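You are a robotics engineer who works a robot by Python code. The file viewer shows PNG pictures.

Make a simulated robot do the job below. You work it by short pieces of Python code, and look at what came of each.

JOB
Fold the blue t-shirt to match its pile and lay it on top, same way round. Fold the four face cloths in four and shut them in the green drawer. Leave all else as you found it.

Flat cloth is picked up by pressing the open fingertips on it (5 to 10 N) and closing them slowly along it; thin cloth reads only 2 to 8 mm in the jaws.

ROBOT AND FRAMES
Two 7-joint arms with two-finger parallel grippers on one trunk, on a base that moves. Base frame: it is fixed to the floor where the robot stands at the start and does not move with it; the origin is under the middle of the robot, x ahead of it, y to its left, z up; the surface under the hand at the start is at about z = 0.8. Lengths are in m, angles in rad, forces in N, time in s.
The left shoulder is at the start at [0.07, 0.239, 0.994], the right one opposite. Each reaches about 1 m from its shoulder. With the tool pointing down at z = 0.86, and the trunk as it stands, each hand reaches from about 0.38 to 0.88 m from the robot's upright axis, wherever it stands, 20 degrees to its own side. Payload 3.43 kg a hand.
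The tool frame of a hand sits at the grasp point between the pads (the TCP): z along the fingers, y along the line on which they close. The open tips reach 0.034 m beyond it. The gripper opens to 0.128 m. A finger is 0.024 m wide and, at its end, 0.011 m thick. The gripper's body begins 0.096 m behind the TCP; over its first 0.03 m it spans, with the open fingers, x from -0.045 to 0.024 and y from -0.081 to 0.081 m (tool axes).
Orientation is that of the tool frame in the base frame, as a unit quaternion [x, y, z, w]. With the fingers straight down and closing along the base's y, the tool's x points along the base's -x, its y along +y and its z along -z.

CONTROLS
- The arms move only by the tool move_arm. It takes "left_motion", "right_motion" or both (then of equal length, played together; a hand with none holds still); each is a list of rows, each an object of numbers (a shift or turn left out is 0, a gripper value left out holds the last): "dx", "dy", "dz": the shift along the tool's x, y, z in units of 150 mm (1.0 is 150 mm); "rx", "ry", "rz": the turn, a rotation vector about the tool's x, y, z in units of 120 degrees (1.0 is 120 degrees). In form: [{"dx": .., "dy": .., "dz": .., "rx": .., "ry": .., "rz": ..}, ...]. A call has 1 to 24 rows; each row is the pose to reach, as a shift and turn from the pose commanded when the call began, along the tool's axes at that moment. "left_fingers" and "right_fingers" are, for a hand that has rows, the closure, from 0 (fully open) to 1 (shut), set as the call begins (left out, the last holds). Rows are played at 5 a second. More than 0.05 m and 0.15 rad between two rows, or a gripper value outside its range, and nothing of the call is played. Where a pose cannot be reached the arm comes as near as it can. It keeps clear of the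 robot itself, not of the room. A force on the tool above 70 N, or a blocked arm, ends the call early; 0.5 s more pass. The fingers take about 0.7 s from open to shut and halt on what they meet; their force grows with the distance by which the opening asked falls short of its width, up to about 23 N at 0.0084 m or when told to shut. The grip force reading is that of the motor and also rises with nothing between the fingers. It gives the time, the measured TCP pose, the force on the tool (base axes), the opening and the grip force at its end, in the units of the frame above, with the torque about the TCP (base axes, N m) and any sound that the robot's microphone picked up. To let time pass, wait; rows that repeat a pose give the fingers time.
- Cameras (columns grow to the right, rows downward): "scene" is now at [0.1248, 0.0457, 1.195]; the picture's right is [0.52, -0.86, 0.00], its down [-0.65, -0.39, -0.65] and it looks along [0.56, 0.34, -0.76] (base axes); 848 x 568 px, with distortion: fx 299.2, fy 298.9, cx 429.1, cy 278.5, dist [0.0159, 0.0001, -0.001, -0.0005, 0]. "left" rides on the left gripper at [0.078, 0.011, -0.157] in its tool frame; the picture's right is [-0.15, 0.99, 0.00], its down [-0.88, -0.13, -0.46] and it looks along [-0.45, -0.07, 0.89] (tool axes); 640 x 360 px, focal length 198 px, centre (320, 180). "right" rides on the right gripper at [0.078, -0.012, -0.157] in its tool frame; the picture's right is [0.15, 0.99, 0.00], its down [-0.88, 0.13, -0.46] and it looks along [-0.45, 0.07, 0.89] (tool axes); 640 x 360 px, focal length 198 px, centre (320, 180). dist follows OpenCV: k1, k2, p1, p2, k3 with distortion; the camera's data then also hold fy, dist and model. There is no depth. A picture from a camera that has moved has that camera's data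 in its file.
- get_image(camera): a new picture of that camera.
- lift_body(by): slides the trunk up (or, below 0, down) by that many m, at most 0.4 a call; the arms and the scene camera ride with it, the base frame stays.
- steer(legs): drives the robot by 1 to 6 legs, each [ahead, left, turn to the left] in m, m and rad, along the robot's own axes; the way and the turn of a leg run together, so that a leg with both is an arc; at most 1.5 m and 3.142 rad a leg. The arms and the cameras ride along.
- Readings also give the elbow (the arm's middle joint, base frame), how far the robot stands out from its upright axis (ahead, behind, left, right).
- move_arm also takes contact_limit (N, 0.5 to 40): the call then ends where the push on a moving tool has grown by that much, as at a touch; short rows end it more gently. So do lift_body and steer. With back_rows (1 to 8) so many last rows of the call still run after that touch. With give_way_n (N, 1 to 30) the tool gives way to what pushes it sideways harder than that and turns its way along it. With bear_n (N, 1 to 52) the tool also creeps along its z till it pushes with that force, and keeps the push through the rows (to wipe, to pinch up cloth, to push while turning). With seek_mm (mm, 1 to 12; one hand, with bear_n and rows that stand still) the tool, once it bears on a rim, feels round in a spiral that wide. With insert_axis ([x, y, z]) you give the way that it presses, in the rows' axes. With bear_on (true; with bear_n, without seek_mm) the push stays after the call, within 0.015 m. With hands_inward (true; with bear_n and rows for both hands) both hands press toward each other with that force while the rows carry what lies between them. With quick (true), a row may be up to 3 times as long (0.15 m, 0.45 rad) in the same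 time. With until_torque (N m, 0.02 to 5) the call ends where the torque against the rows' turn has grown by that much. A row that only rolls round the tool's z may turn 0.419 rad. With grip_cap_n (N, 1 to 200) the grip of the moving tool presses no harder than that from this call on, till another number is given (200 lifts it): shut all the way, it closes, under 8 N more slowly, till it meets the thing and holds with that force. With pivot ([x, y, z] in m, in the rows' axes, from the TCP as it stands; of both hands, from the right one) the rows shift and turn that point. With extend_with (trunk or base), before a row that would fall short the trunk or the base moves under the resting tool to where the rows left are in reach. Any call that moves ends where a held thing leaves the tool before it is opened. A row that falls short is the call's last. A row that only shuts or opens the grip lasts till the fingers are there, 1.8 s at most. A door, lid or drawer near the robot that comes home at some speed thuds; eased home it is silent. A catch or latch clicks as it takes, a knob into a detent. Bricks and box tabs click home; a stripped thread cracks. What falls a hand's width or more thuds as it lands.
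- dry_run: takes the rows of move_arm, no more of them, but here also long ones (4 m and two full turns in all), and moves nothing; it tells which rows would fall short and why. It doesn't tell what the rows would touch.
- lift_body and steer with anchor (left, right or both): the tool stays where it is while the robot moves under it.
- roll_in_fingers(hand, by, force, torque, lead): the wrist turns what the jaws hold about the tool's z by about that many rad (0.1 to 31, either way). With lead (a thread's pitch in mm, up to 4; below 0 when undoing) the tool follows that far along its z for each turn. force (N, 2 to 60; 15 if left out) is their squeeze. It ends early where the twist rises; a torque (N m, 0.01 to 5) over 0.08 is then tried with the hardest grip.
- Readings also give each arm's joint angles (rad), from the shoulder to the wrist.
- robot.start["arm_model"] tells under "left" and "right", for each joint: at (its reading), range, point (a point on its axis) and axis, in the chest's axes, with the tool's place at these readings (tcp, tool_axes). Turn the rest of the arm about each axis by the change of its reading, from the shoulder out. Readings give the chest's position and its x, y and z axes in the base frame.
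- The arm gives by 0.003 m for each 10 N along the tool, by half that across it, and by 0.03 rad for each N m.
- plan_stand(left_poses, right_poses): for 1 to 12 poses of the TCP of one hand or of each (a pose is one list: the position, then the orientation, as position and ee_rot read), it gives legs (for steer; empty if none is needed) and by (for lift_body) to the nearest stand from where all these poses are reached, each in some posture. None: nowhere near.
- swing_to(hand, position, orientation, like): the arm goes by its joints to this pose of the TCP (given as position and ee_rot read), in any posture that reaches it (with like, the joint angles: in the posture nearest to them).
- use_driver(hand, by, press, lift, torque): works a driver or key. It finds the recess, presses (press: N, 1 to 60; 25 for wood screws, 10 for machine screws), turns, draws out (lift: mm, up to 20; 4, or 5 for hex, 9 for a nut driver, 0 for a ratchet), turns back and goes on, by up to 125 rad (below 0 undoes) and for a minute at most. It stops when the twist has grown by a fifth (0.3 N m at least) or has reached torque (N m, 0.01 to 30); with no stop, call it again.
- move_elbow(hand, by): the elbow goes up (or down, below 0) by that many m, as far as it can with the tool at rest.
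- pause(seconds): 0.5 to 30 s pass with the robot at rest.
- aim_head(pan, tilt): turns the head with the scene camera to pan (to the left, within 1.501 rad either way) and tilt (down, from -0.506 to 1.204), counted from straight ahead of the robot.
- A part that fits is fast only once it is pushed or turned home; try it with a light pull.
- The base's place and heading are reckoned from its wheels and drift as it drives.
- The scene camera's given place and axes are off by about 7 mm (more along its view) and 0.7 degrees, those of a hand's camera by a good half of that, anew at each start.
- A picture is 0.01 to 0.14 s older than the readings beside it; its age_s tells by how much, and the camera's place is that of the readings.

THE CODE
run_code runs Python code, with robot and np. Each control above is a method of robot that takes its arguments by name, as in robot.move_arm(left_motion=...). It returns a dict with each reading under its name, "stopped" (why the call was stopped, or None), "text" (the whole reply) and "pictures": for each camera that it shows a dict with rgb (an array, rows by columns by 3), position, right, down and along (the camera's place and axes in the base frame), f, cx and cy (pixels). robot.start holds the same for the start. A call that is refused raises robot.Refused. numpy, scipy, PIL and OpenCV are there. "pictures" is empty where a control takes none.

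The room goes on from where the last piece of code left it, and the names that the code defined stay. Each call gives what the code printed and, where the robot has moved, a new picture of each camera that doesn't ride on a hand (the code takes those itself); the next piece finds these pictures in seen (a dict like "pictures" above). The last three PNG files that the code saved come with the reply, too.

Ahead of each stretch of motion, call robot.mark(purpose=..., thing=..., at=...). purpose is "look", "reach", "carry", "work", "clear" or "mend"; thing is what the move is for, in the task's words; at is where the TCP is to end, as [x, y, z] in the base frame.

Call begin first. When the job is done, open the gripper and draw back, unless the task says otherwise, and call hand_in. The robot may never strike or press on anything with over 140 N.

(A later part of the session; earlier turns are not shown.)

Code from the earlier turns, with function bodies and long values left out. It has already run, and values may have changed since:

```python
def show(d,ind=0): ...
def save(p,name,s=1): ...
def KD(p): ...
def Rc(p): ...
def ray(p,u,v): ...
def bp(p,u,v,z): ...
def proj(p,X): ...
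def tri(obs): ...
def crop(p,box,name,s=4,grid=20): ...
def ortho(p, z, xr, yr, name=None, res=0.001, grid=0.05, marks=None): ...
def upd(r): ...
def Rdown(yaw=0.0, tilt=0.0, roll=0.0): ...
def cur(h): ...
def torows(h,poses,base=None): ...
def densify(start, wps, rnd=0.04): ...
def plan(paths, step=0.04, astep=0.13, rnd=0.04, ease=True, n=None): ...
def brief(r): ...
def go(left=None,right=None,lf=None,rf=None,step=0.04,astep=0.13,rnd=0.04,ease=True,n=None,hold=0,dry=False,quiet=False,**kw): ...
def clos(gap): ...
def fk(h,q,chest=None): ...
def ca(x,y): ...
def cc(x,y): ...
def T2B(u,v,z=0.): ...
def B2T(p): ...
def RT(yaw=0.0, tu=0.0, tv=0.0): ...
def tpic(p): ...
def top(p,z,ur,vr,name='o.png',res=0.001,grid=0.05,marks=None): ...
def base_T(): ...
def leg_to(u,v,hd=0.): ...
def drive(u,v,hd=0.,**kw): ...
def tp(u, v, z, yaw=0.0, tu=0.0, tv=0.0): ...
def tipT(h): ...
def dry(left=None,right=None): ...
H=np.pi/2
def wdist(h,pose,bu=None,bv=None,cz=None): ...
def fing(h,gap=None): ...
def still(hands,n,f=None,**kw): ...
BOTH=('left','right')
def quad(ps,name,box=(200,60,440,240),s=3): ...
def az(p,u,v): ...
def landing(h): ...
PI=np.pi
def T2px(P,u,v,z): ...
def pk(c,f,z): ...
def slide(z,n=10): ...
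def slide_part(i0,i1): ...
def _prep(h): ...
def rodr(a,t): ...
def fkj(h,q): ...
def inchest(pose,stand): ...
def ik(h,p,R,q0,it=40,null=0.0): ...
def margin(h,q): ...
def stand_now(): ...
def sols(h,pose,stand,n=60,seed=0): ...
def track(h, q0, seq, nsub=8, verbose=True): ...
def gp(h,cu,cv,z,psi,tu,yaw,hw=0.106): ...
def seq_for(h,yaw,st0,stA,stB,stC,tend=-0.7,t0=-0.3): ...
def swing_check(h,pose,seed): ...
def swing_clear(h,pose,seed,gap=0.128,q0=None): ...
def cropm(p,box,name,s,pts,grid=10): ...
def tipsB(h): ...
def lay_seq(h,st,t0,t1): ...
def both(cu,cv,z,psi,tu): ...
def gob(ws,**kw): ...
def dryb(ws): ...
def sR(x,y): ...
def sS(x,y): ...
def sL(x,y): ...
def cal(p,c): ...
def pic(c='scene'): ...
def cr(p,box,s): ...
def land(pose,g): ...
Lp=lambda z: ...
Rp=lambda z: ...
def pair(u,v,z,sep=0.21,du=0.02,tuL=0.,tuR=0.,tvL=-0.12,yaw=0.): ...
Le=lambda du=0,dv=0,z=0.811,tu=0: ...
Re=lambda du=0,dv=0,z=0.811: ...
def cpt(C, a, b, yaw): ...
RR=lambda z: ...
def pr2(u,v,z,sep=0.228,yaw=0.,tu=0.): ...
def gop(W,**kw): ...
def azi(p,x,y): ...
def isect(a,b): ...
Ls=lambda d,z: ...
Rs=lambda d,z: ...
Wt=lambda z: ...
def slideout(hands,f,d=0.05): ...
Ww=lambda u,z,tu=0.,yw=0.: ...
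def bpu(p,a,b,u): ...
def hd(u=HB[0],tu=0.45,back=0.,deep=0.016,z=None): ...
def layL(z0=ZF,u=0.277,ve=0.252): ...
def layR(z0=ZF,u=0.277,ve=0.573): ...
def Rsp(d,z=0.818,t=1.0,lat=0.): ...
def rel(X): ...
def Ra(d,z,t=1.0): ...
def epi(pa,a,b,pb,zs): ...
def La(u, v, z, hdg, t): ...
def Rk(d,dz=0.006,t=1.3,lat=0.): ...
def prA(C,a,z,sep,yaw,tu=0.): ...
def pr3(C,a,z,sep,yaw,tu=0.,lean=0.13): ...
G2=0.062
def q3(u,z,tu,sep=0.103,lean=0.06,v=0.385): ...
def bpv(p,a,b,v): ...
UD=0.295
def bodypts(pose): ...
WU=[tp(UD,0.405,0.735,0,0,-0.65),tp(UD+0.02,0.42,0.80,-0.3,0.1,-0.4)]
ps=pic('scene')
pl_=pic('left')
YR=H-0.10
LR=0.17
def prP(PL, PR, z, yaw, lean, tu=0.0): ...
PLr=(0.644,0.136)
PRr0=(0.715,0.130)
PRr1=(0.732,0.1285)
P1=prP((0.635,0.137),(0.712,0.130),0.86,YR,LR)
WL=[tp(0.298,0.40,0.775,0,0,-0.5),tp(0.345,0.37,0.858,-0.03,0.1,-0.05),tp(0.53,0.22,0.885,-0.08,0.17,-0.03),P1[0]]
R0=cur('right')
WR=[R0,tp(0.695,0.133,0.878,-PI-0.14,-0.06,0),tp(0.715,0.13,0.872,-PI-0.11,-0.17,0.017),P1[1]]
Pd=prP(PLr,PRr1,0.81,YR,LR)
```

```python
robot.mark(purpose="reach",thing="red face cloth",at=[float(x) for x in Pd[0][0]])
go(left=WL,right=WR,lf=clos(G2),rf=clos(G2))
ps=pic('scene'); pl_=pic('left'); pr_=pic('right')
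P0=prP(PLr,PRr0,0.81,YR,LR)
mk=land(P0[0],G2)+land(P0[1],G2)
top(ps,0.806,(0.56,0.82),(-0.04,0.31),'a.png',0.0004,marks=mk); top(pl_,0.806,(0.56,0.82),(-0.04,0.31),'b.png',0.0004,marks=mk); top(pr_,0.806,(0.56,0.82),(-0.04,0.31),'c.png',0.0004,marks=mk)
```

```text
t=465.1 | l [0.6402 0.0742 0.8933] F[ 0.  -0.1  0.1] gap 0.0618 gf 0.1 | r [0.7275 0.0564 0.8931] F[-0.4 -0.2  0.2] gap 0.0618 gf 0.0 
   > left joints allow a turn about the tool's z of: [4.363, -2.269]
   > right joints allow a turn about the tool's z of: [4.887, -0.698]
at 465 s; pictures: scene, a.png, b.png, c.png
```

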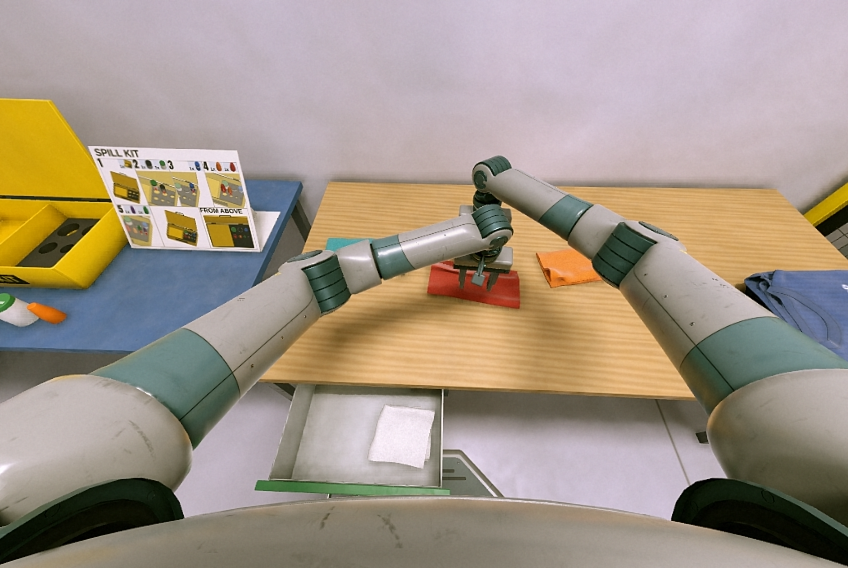

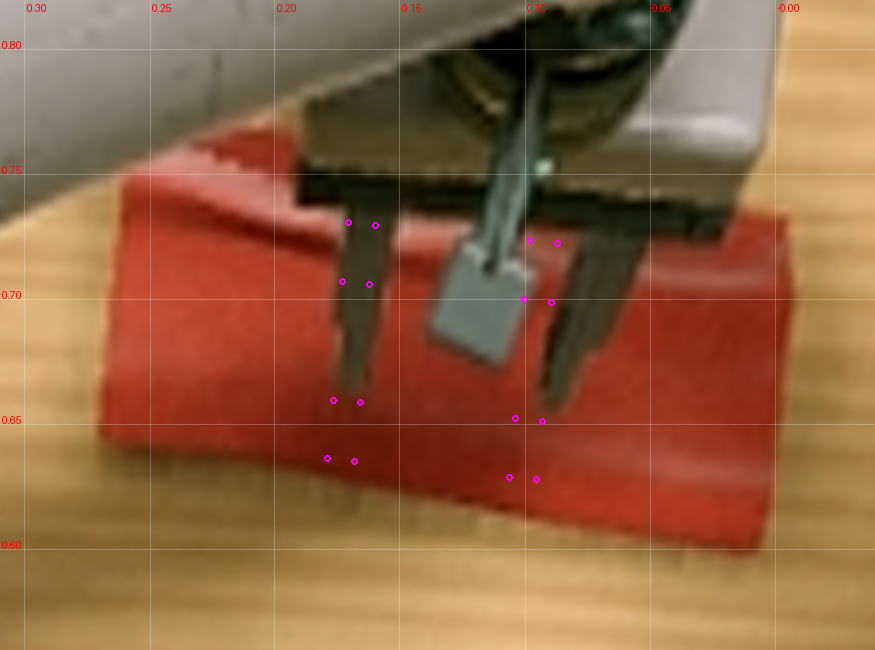

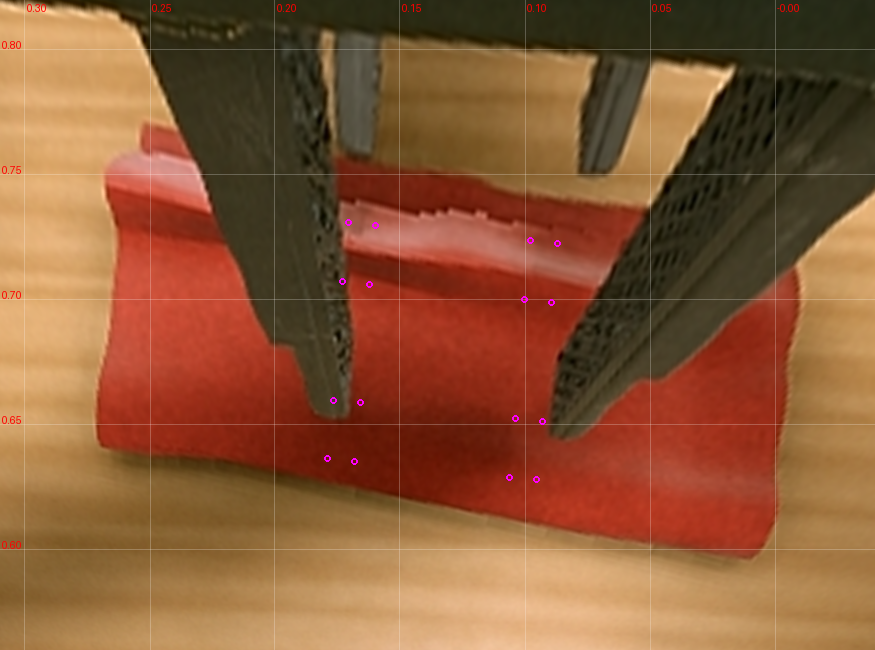

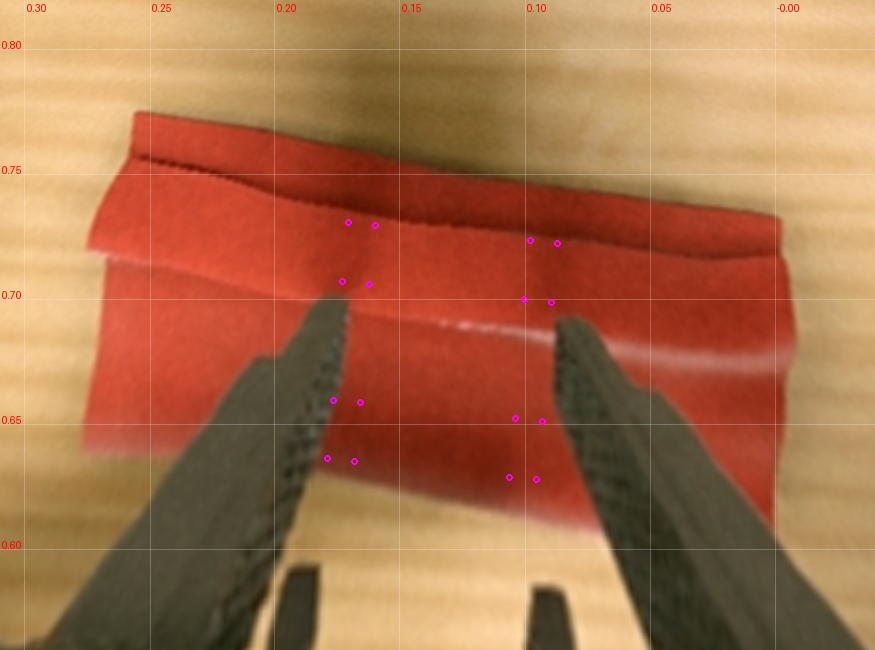

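```python
PLr=(0.642,0.137)
robot.mark(purpose="work",thing="red face cloth",at=[float(x) for x in Pd[1][0]])
gop([prP(PLr,(0.711,0.131),(0.825,0.836),YR,LR),prP(PLr,(0.719,0.130),(0.811,0.811),YR,LR)],step=0.012,rnd=0.005)
pr_=pic('right'); crop(pr_,(200,60,440,220),'a.png',4,20)
pL,RL=cur('left'); pR,RR=cur('right')
dv=T2B(0.016,-0.0016,0)-T2B(0,0,0)
rowsR=torows('right',[(pR+dv*f,RR) for f in(0,0,0.25,0.5,0.75,1,1)])
r=upd(robot.move_arm(left_motion=[dict(dx=0.)]*7,right_motion=rowsR,bear_n=4.5)); brief(r)
print(tipT('left'),tipT('right'))
ps=pic('scene'); pl_=pic('left'); pr_=pic('right')
top(pl_,0.806,(0.56,0.82),(-0.04,0.31),'b.png',0.0004); top(pr_,0.806,(0.56,0.82),(-0.04,0.31),'c.png',0.0004)
```

```text
t=467.3 | l [0.647  0.0734 0.8443] F[0.5 0.5 0.8] gap 0.0618 gf 0.6 | r [0.734  0.0559 0.845 ] F[-0.3  0.3  0.9] gap 0.0618 gf 0.0 
   > left joints allow a turn about the tool's z of: [4.363, -2.269]
   > right joints allow a turn about the tool's z of: [4.887, -0.524]
t=469.3 | l [0.6477 0.0736 0.8423] F[1.  0.1 4.2] gap 0.0618 gf 0.0 | r [0.7484 0.0531 0.8421] F[-3.1  0.3  4.7] gap 0.0618 gf 0.1 
   > left joints allow a turn about the tool's z of: [4.363, -2.269]
   > right joints allow a turn about the tool's z of: [5.585, -0.524]
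[0.643  0.1371 0.8088] [0.7334 0.1281 0.8086]
at 469 s; pictures: scene, a.png, b.png, c.png
```

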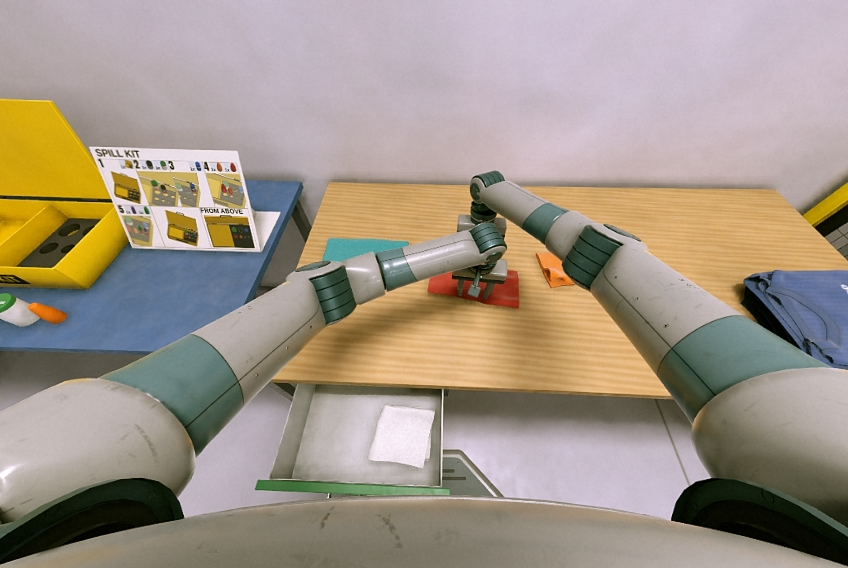

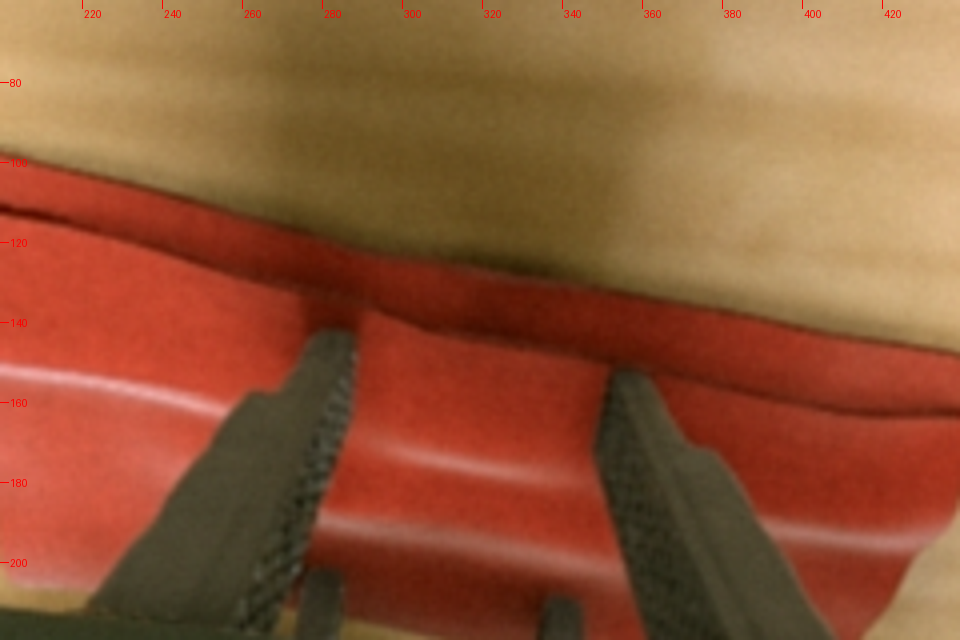

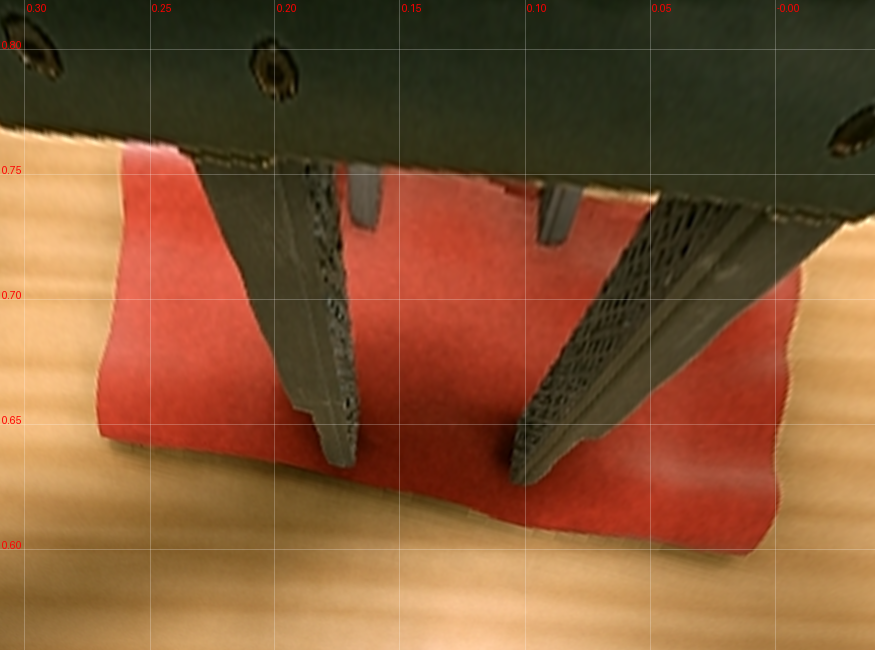

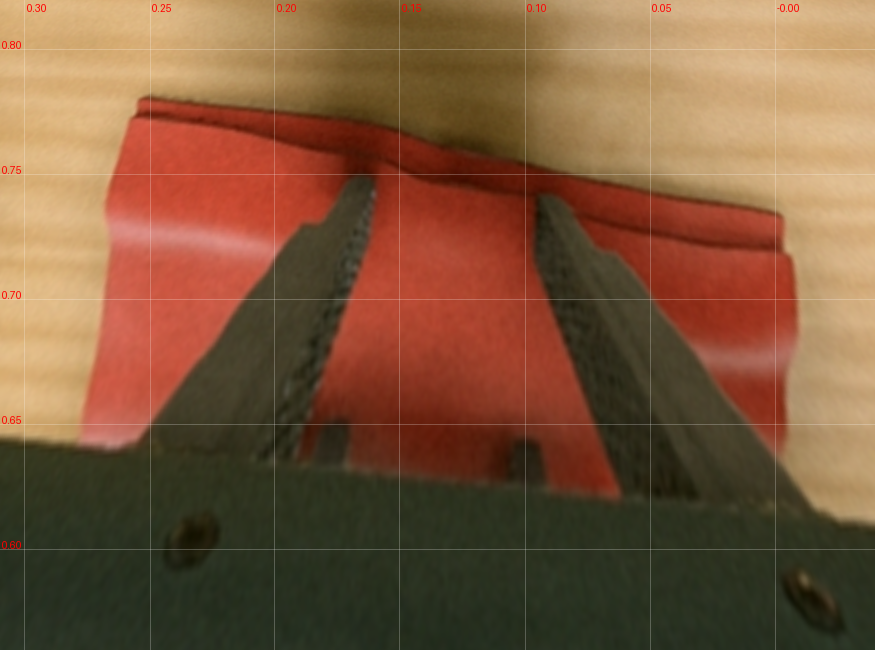

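```python
still(BOTH,2,bear_n=8)
still(BOTH,5,f=1.0,bear_n=8,grip_cap_n=7)
pl_=pic('left'); pr_=pic('right')
crop(pl_,(260,110,380,210),'a.png',8,10); crop(pr_,(260,110,380,210),'b.png',8,10)
top(pr_,0.806,(0.56,0.82),(-0.04,0.31),'c.png',0.0004)
```

```text
t=470.0 | l [0.6477 0.0736 0.8419] F[ 0.9 -0.1  6.1] gap 0.0618 gf 0.1 | r [0.7484 0.0531 0.8416] F[-2.9 -0.6  6.9] gap 0.0618 gf 0.0 
   > left joints allow a turn about the tool's z of: [4.363, -2.269]
   > right joints allow a turn about the tool's z of: [5.585, -0.524]
t=475.3 | l [0.6478 0.0724 0.8416] F[ 0.6 -2.2  9.4] gap 0.0171 gf 5.2 | r [0.7487 0.0538 0.8414] F[-1.1  0.4  7.9] gap 0.0141 gf 6.0 
   > left joints allow a turn about the tool's z of: [4.363, -2.269]
   > right joints allow a turn about the tool's z of: [5.585, -0.524]
at 475 s; pictures: scene, a.png, b.png, c.png
```

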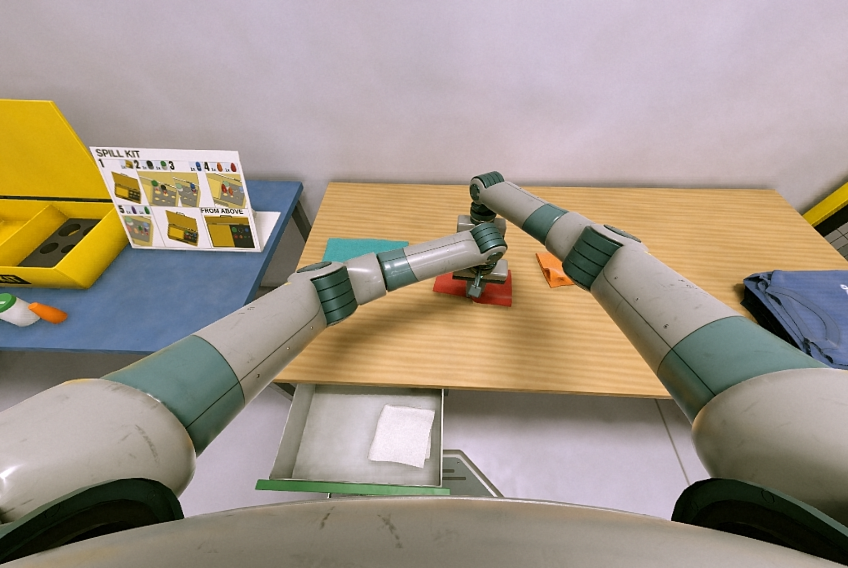

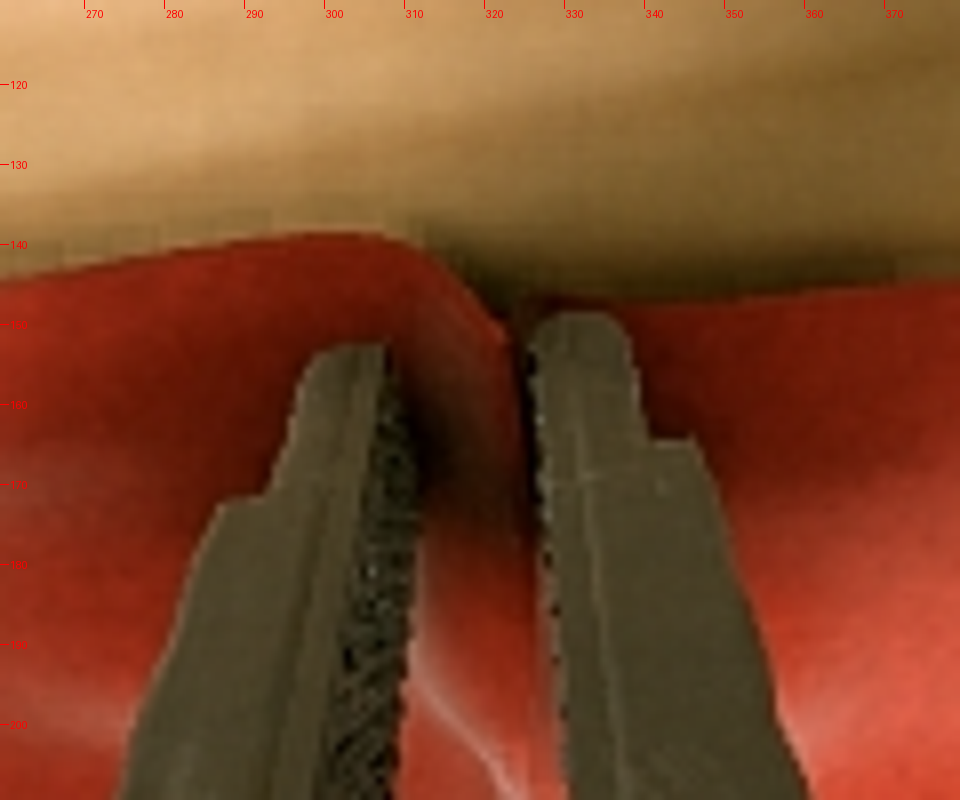

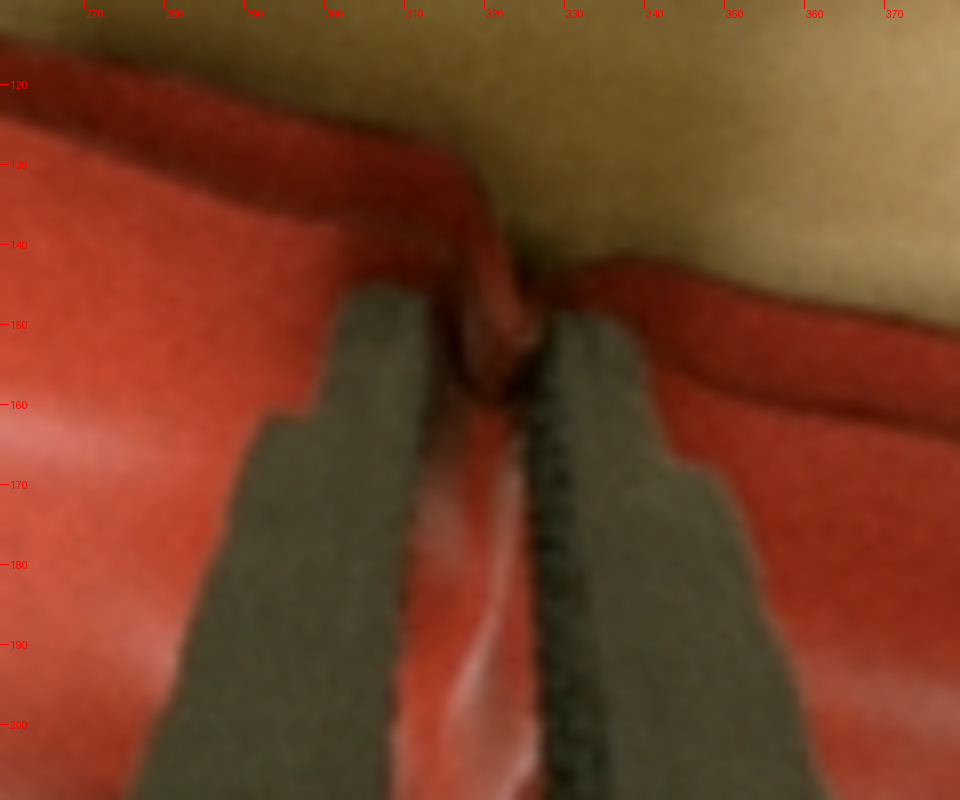

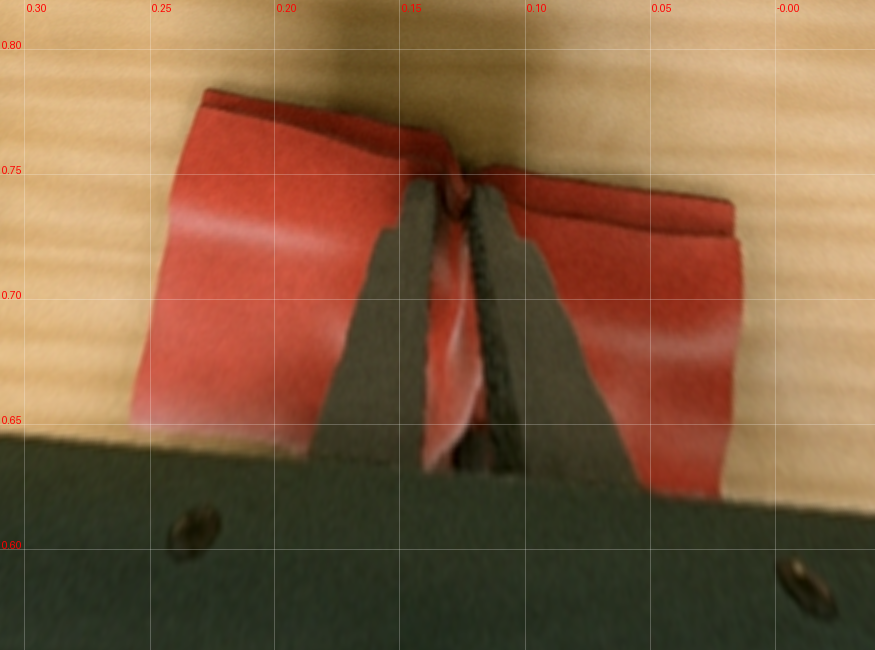

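```python
still(BOTH,3,f=1.0,bear_n=7,grip_cap_n=200)
a,b=tipT('left'),tipT('right'); CR=(a[:2]+b[:2])/2; SR=np.linalg.norm(a[:2]-b[:2]); print(CR,SR)
WA=[pr3(CR,0,0.87,SR,YR,0,LR),pr3(CR+[-0.005,0.01],0,0.948,SR,YR-0.1,0,LR-0.01),pr3((0.64,0.26),0,0.952,SR+0.001,0.7,0.15,0.15),pr3((0.575,0.385),0,0.94,SR+0.002,0,0.5,0.13)]
def qq(u,z,tu,sep,lean,v=0.385): return pr3((u,v),0,z,sep,0,tu,lean)
WB=[qq(0.505,0.907,0.68,SR+0.002,0.13),qq(0.44,0.872,0.78,SR+0.002,0.13),qq(0.365,0.822,0.9,SR+0.002,0.13)]
r=gop(WA,dry=True); r2=gop(WA+WB,dry=True)
```

```text
t=476.4 | l [0.6482 0.0731 0.8419] F[ 1.1 -1.   6.7] gap 0.0090 gf 22.6 | r [0.7487 0.0537 0.8413] F[-1.   0.2  8.3] gap 0.0096 gf 23.2 
   > left joints allow a turn about the tool's z of: [4.363, -2.269]
   > right joints allow a turn about the tool's z of: [5.585, -0.524]
[0.6888 0.1329] 0.09064856678454077
dry 16 rows: every row is in reach
dry 23 rows: every row is in reach
at 476 s; pictures: scene
```

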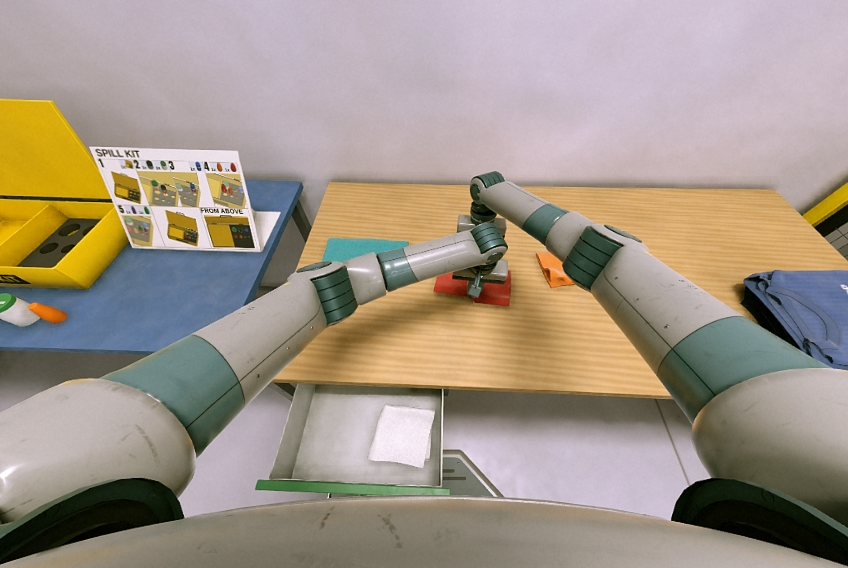

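```python
robot.mark(purpose="work",thing="red face cloth",at=[float(x) for x in WB[-1][0][0]])
gop(WA,lf=1,rf=1,step=0.03)
ps=pic('scene'); pl_=pic('left'); pr_=pic('right')
crop(ps,(300,230,460,370),'a.png',6,20);crop(pl_,(220,60,420,220),'b.png',5,20); crop(pr_,(220,60,420,220),'c.png',5,20)
```

```text
t=481.2 | l [0.6015 0.3786 0.9658] F[ 0.3 -1.1 -1.4] gap 0.0081 gf 22.8 | r [0.5903 0.2785 0.9652] F[-1.   0.5 -0.9] gap 0.0084 gf 20.9 
   > left joints allow a turn about the tool's z of: [3.665, -4.538]
   > right joints allow a turn about the tool's z of: [1.571, -4.014]
at 481 s; pictures: scene, a.png, b.png, c.png
```

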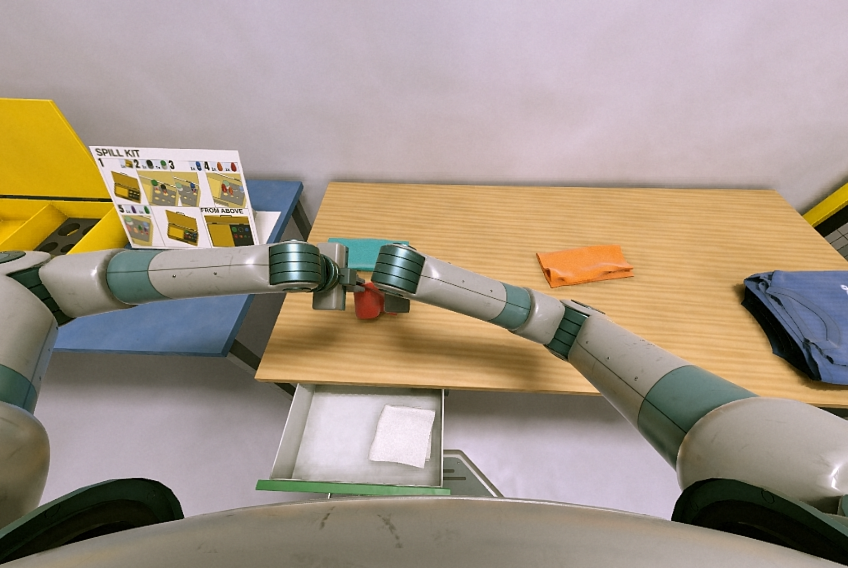

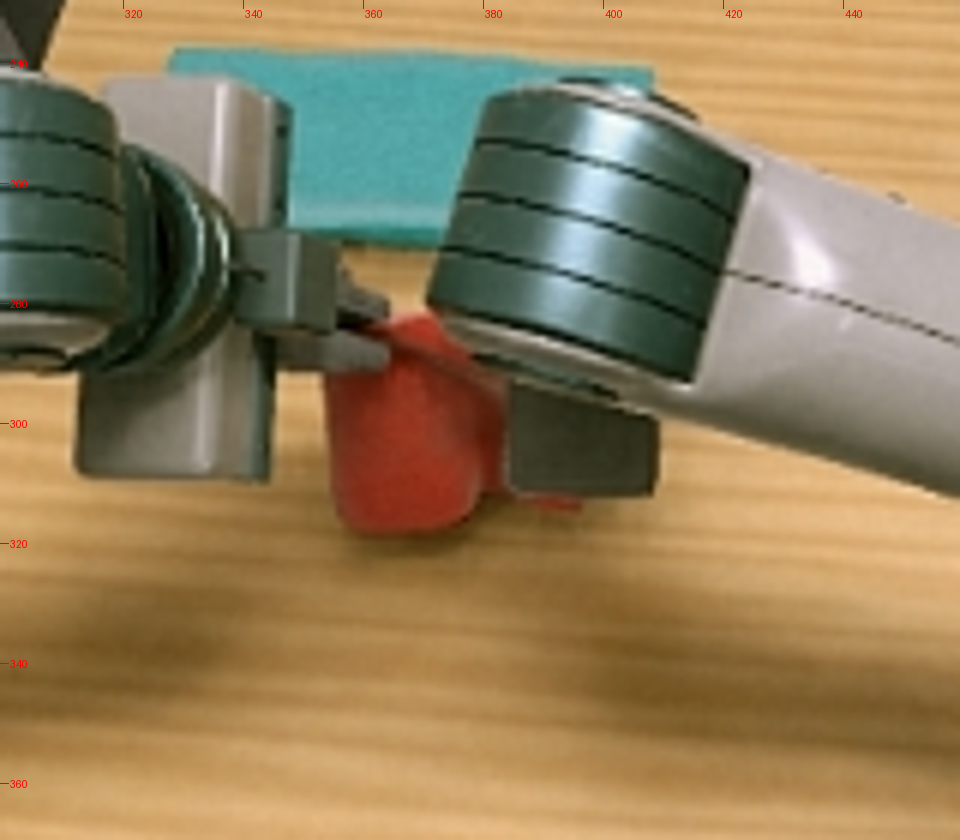

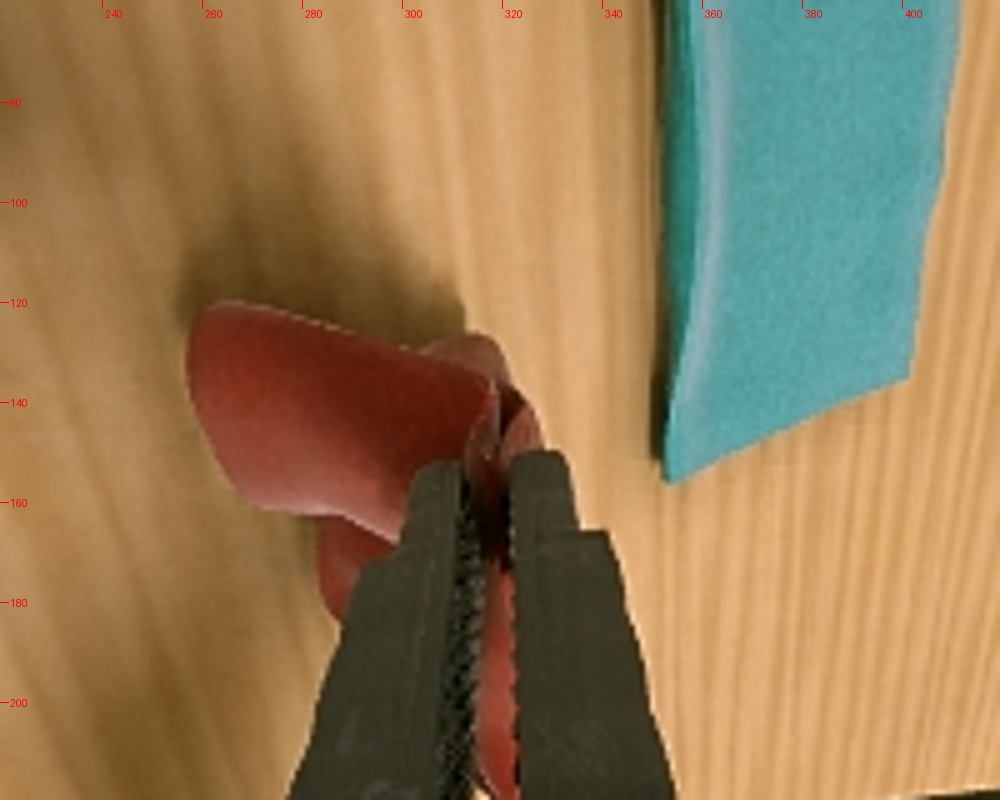

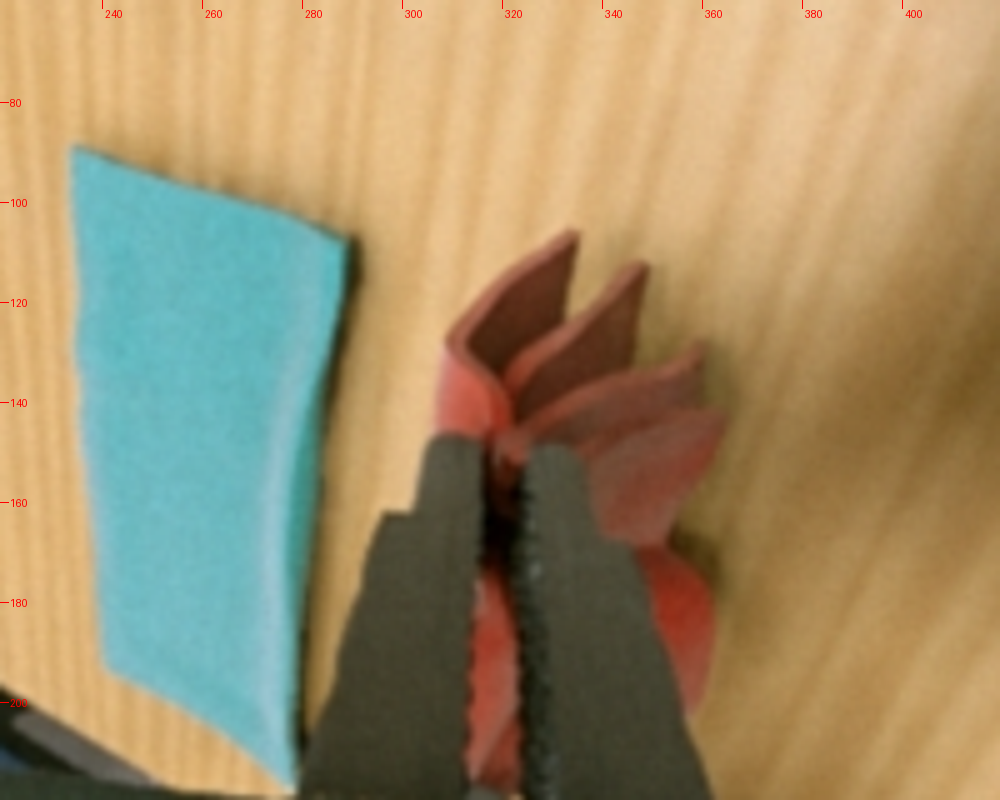

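```python
WB=[qq(0.555,0.92,0.65,SR+0.003,0.12),qq(0.50,0.898,0.72,SR+0.003,0.12),qq(0.44,0.868,0.8,SR+0.003,0.12),qq(0.365,0.822,0.9,SR+0.003,0.12)]
r=gop(WB,dry=True)
if 'every row' in r['text']:
    gop(WB,step=0.025,lf=1,rf=1)
    ps=pic('scene'); pl_=pic('left'); pr_=pic('right')
    top(ps,0.81,(0.28,0.60),(0.22,0.54),'a.png',0.0004);crop(pl_,(260,90,400,230),'b.png',7,10); crop(pr_,(240,80,380,220),'c.png',7,10)
```

```text
dry 8 rows: every row is in reach
t=484.4 | l [0.3795 0.4004 0.8429] F[ 1.1 -1.6 -0.9] gap 0.0081 gf 22.4 | r [0.3699 0.2992 0.8436] F[-0.4  0.3 -2. ] gap 0.0081 gf 20.6 
   > left joints allow a turn about the tool's z of: [3.665, -4.887]
   > right joints allow a turn about the tool's z of: [3.142, -3.316]
at 484 s; pictures: scene, a.png, b.png, c.png
```

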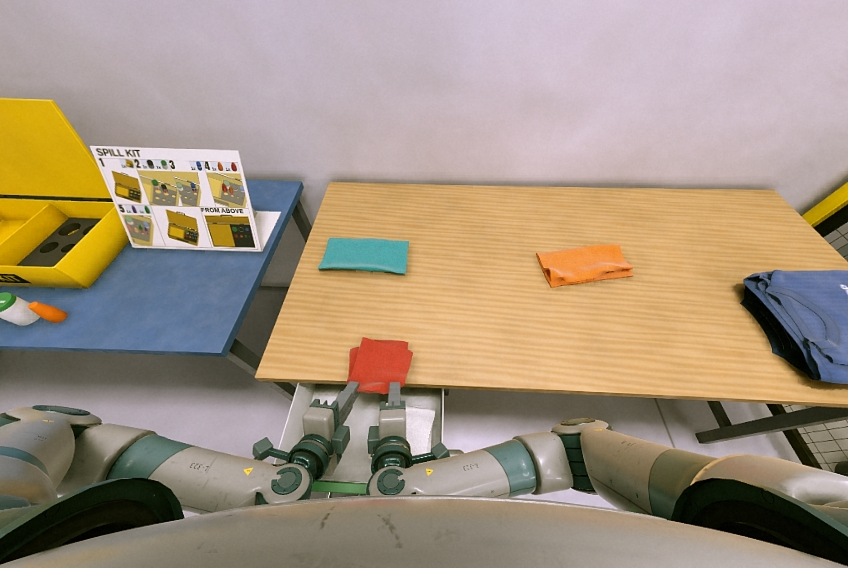

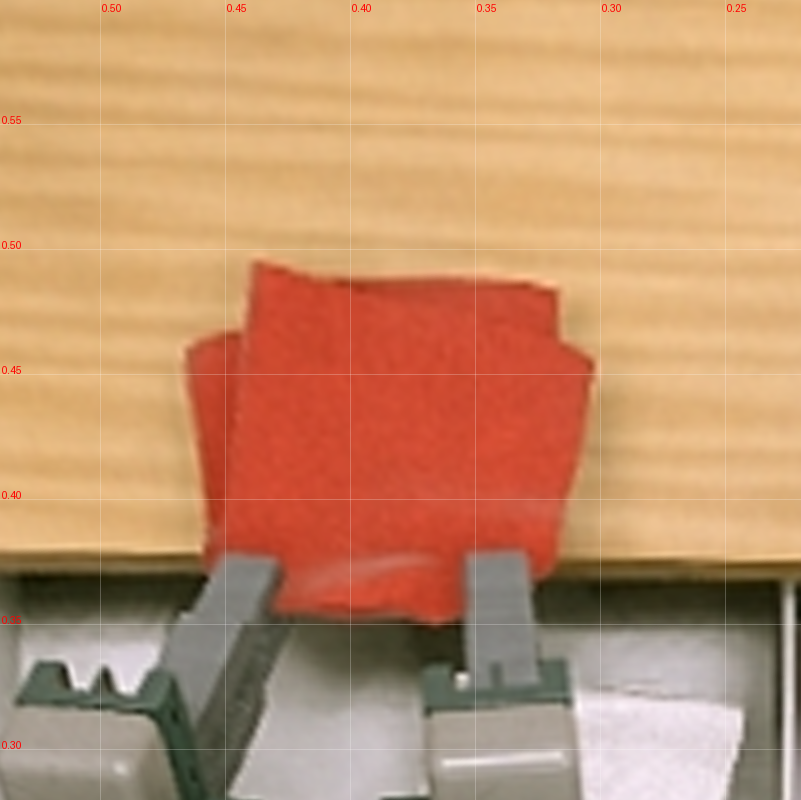

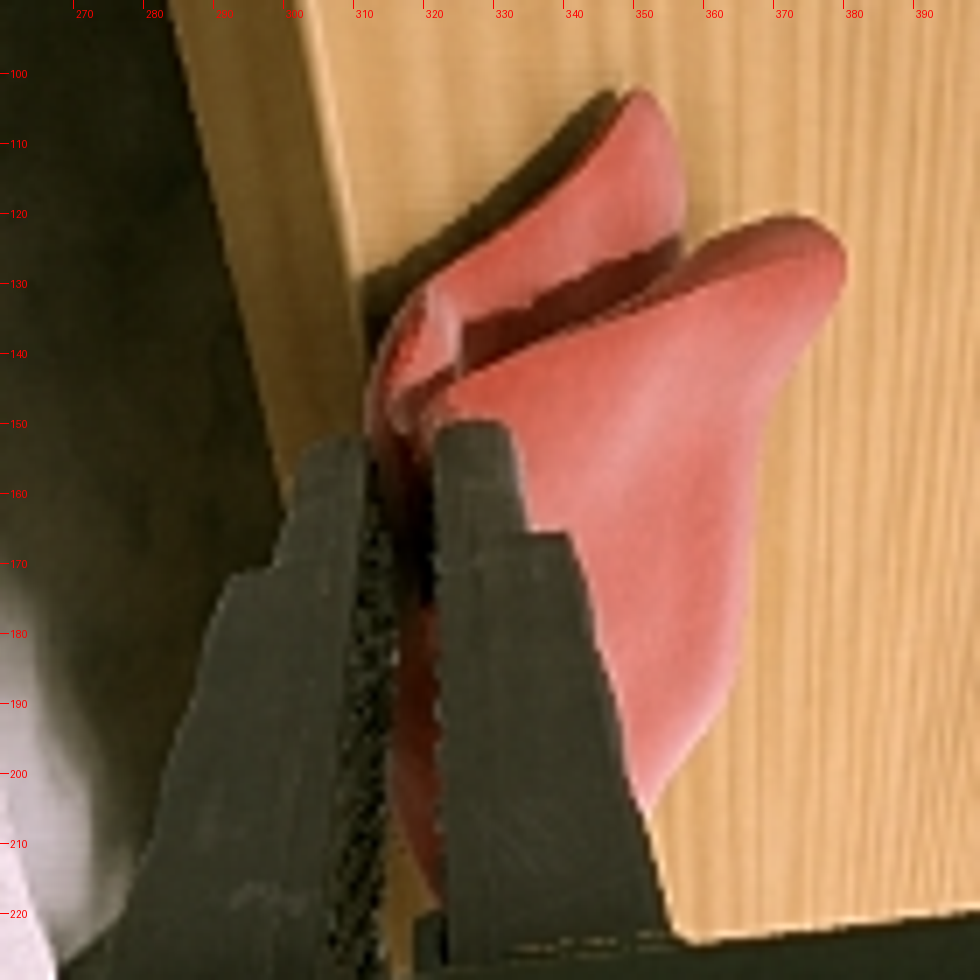

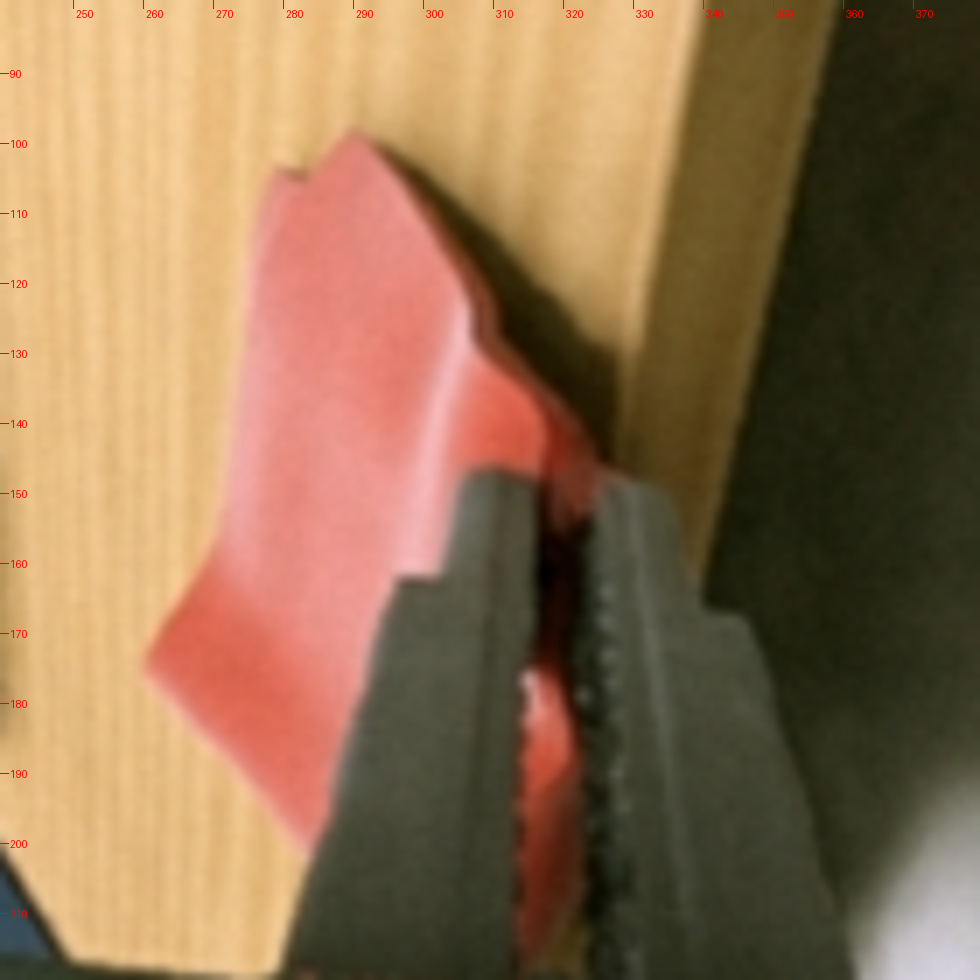

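```python
robot.mark(purpose="clear",thing="red face cloth",at=[float(x) for x in q3(0.33,0.847,0.9)[0][0]])
slideout(BOTH,clos(0.034),0.04)
ps=pic('scene'); pl_=pic('left'); pr_=pic('right')
top(ps,0.812,(0.28,0.60),(0.22,0.54),'a.png',0.0004);crop(pl_,(260,90,400,230),'b.png',7,10); crop(pr_,(240,80,380,220),'c.png',7,10)
```

```text
t=486.2 | l [0.3497 0.4084 0.868 ] F[ 0.2 -2.  -2. ] gap 0.0339 gf 0.1 | r [0.3393 0.2974 0.8683] F[-0.8  0.3 -1.9] gap 0.0339 gf 0.1 
   > left joints allow a turn about the tool's z of: [3.491, -5.061]
   > right joints allow a turn about the tool's z of: [2.443, -3.142]
at 486 s; pictures: scene, a.png, b.png, c.png
```

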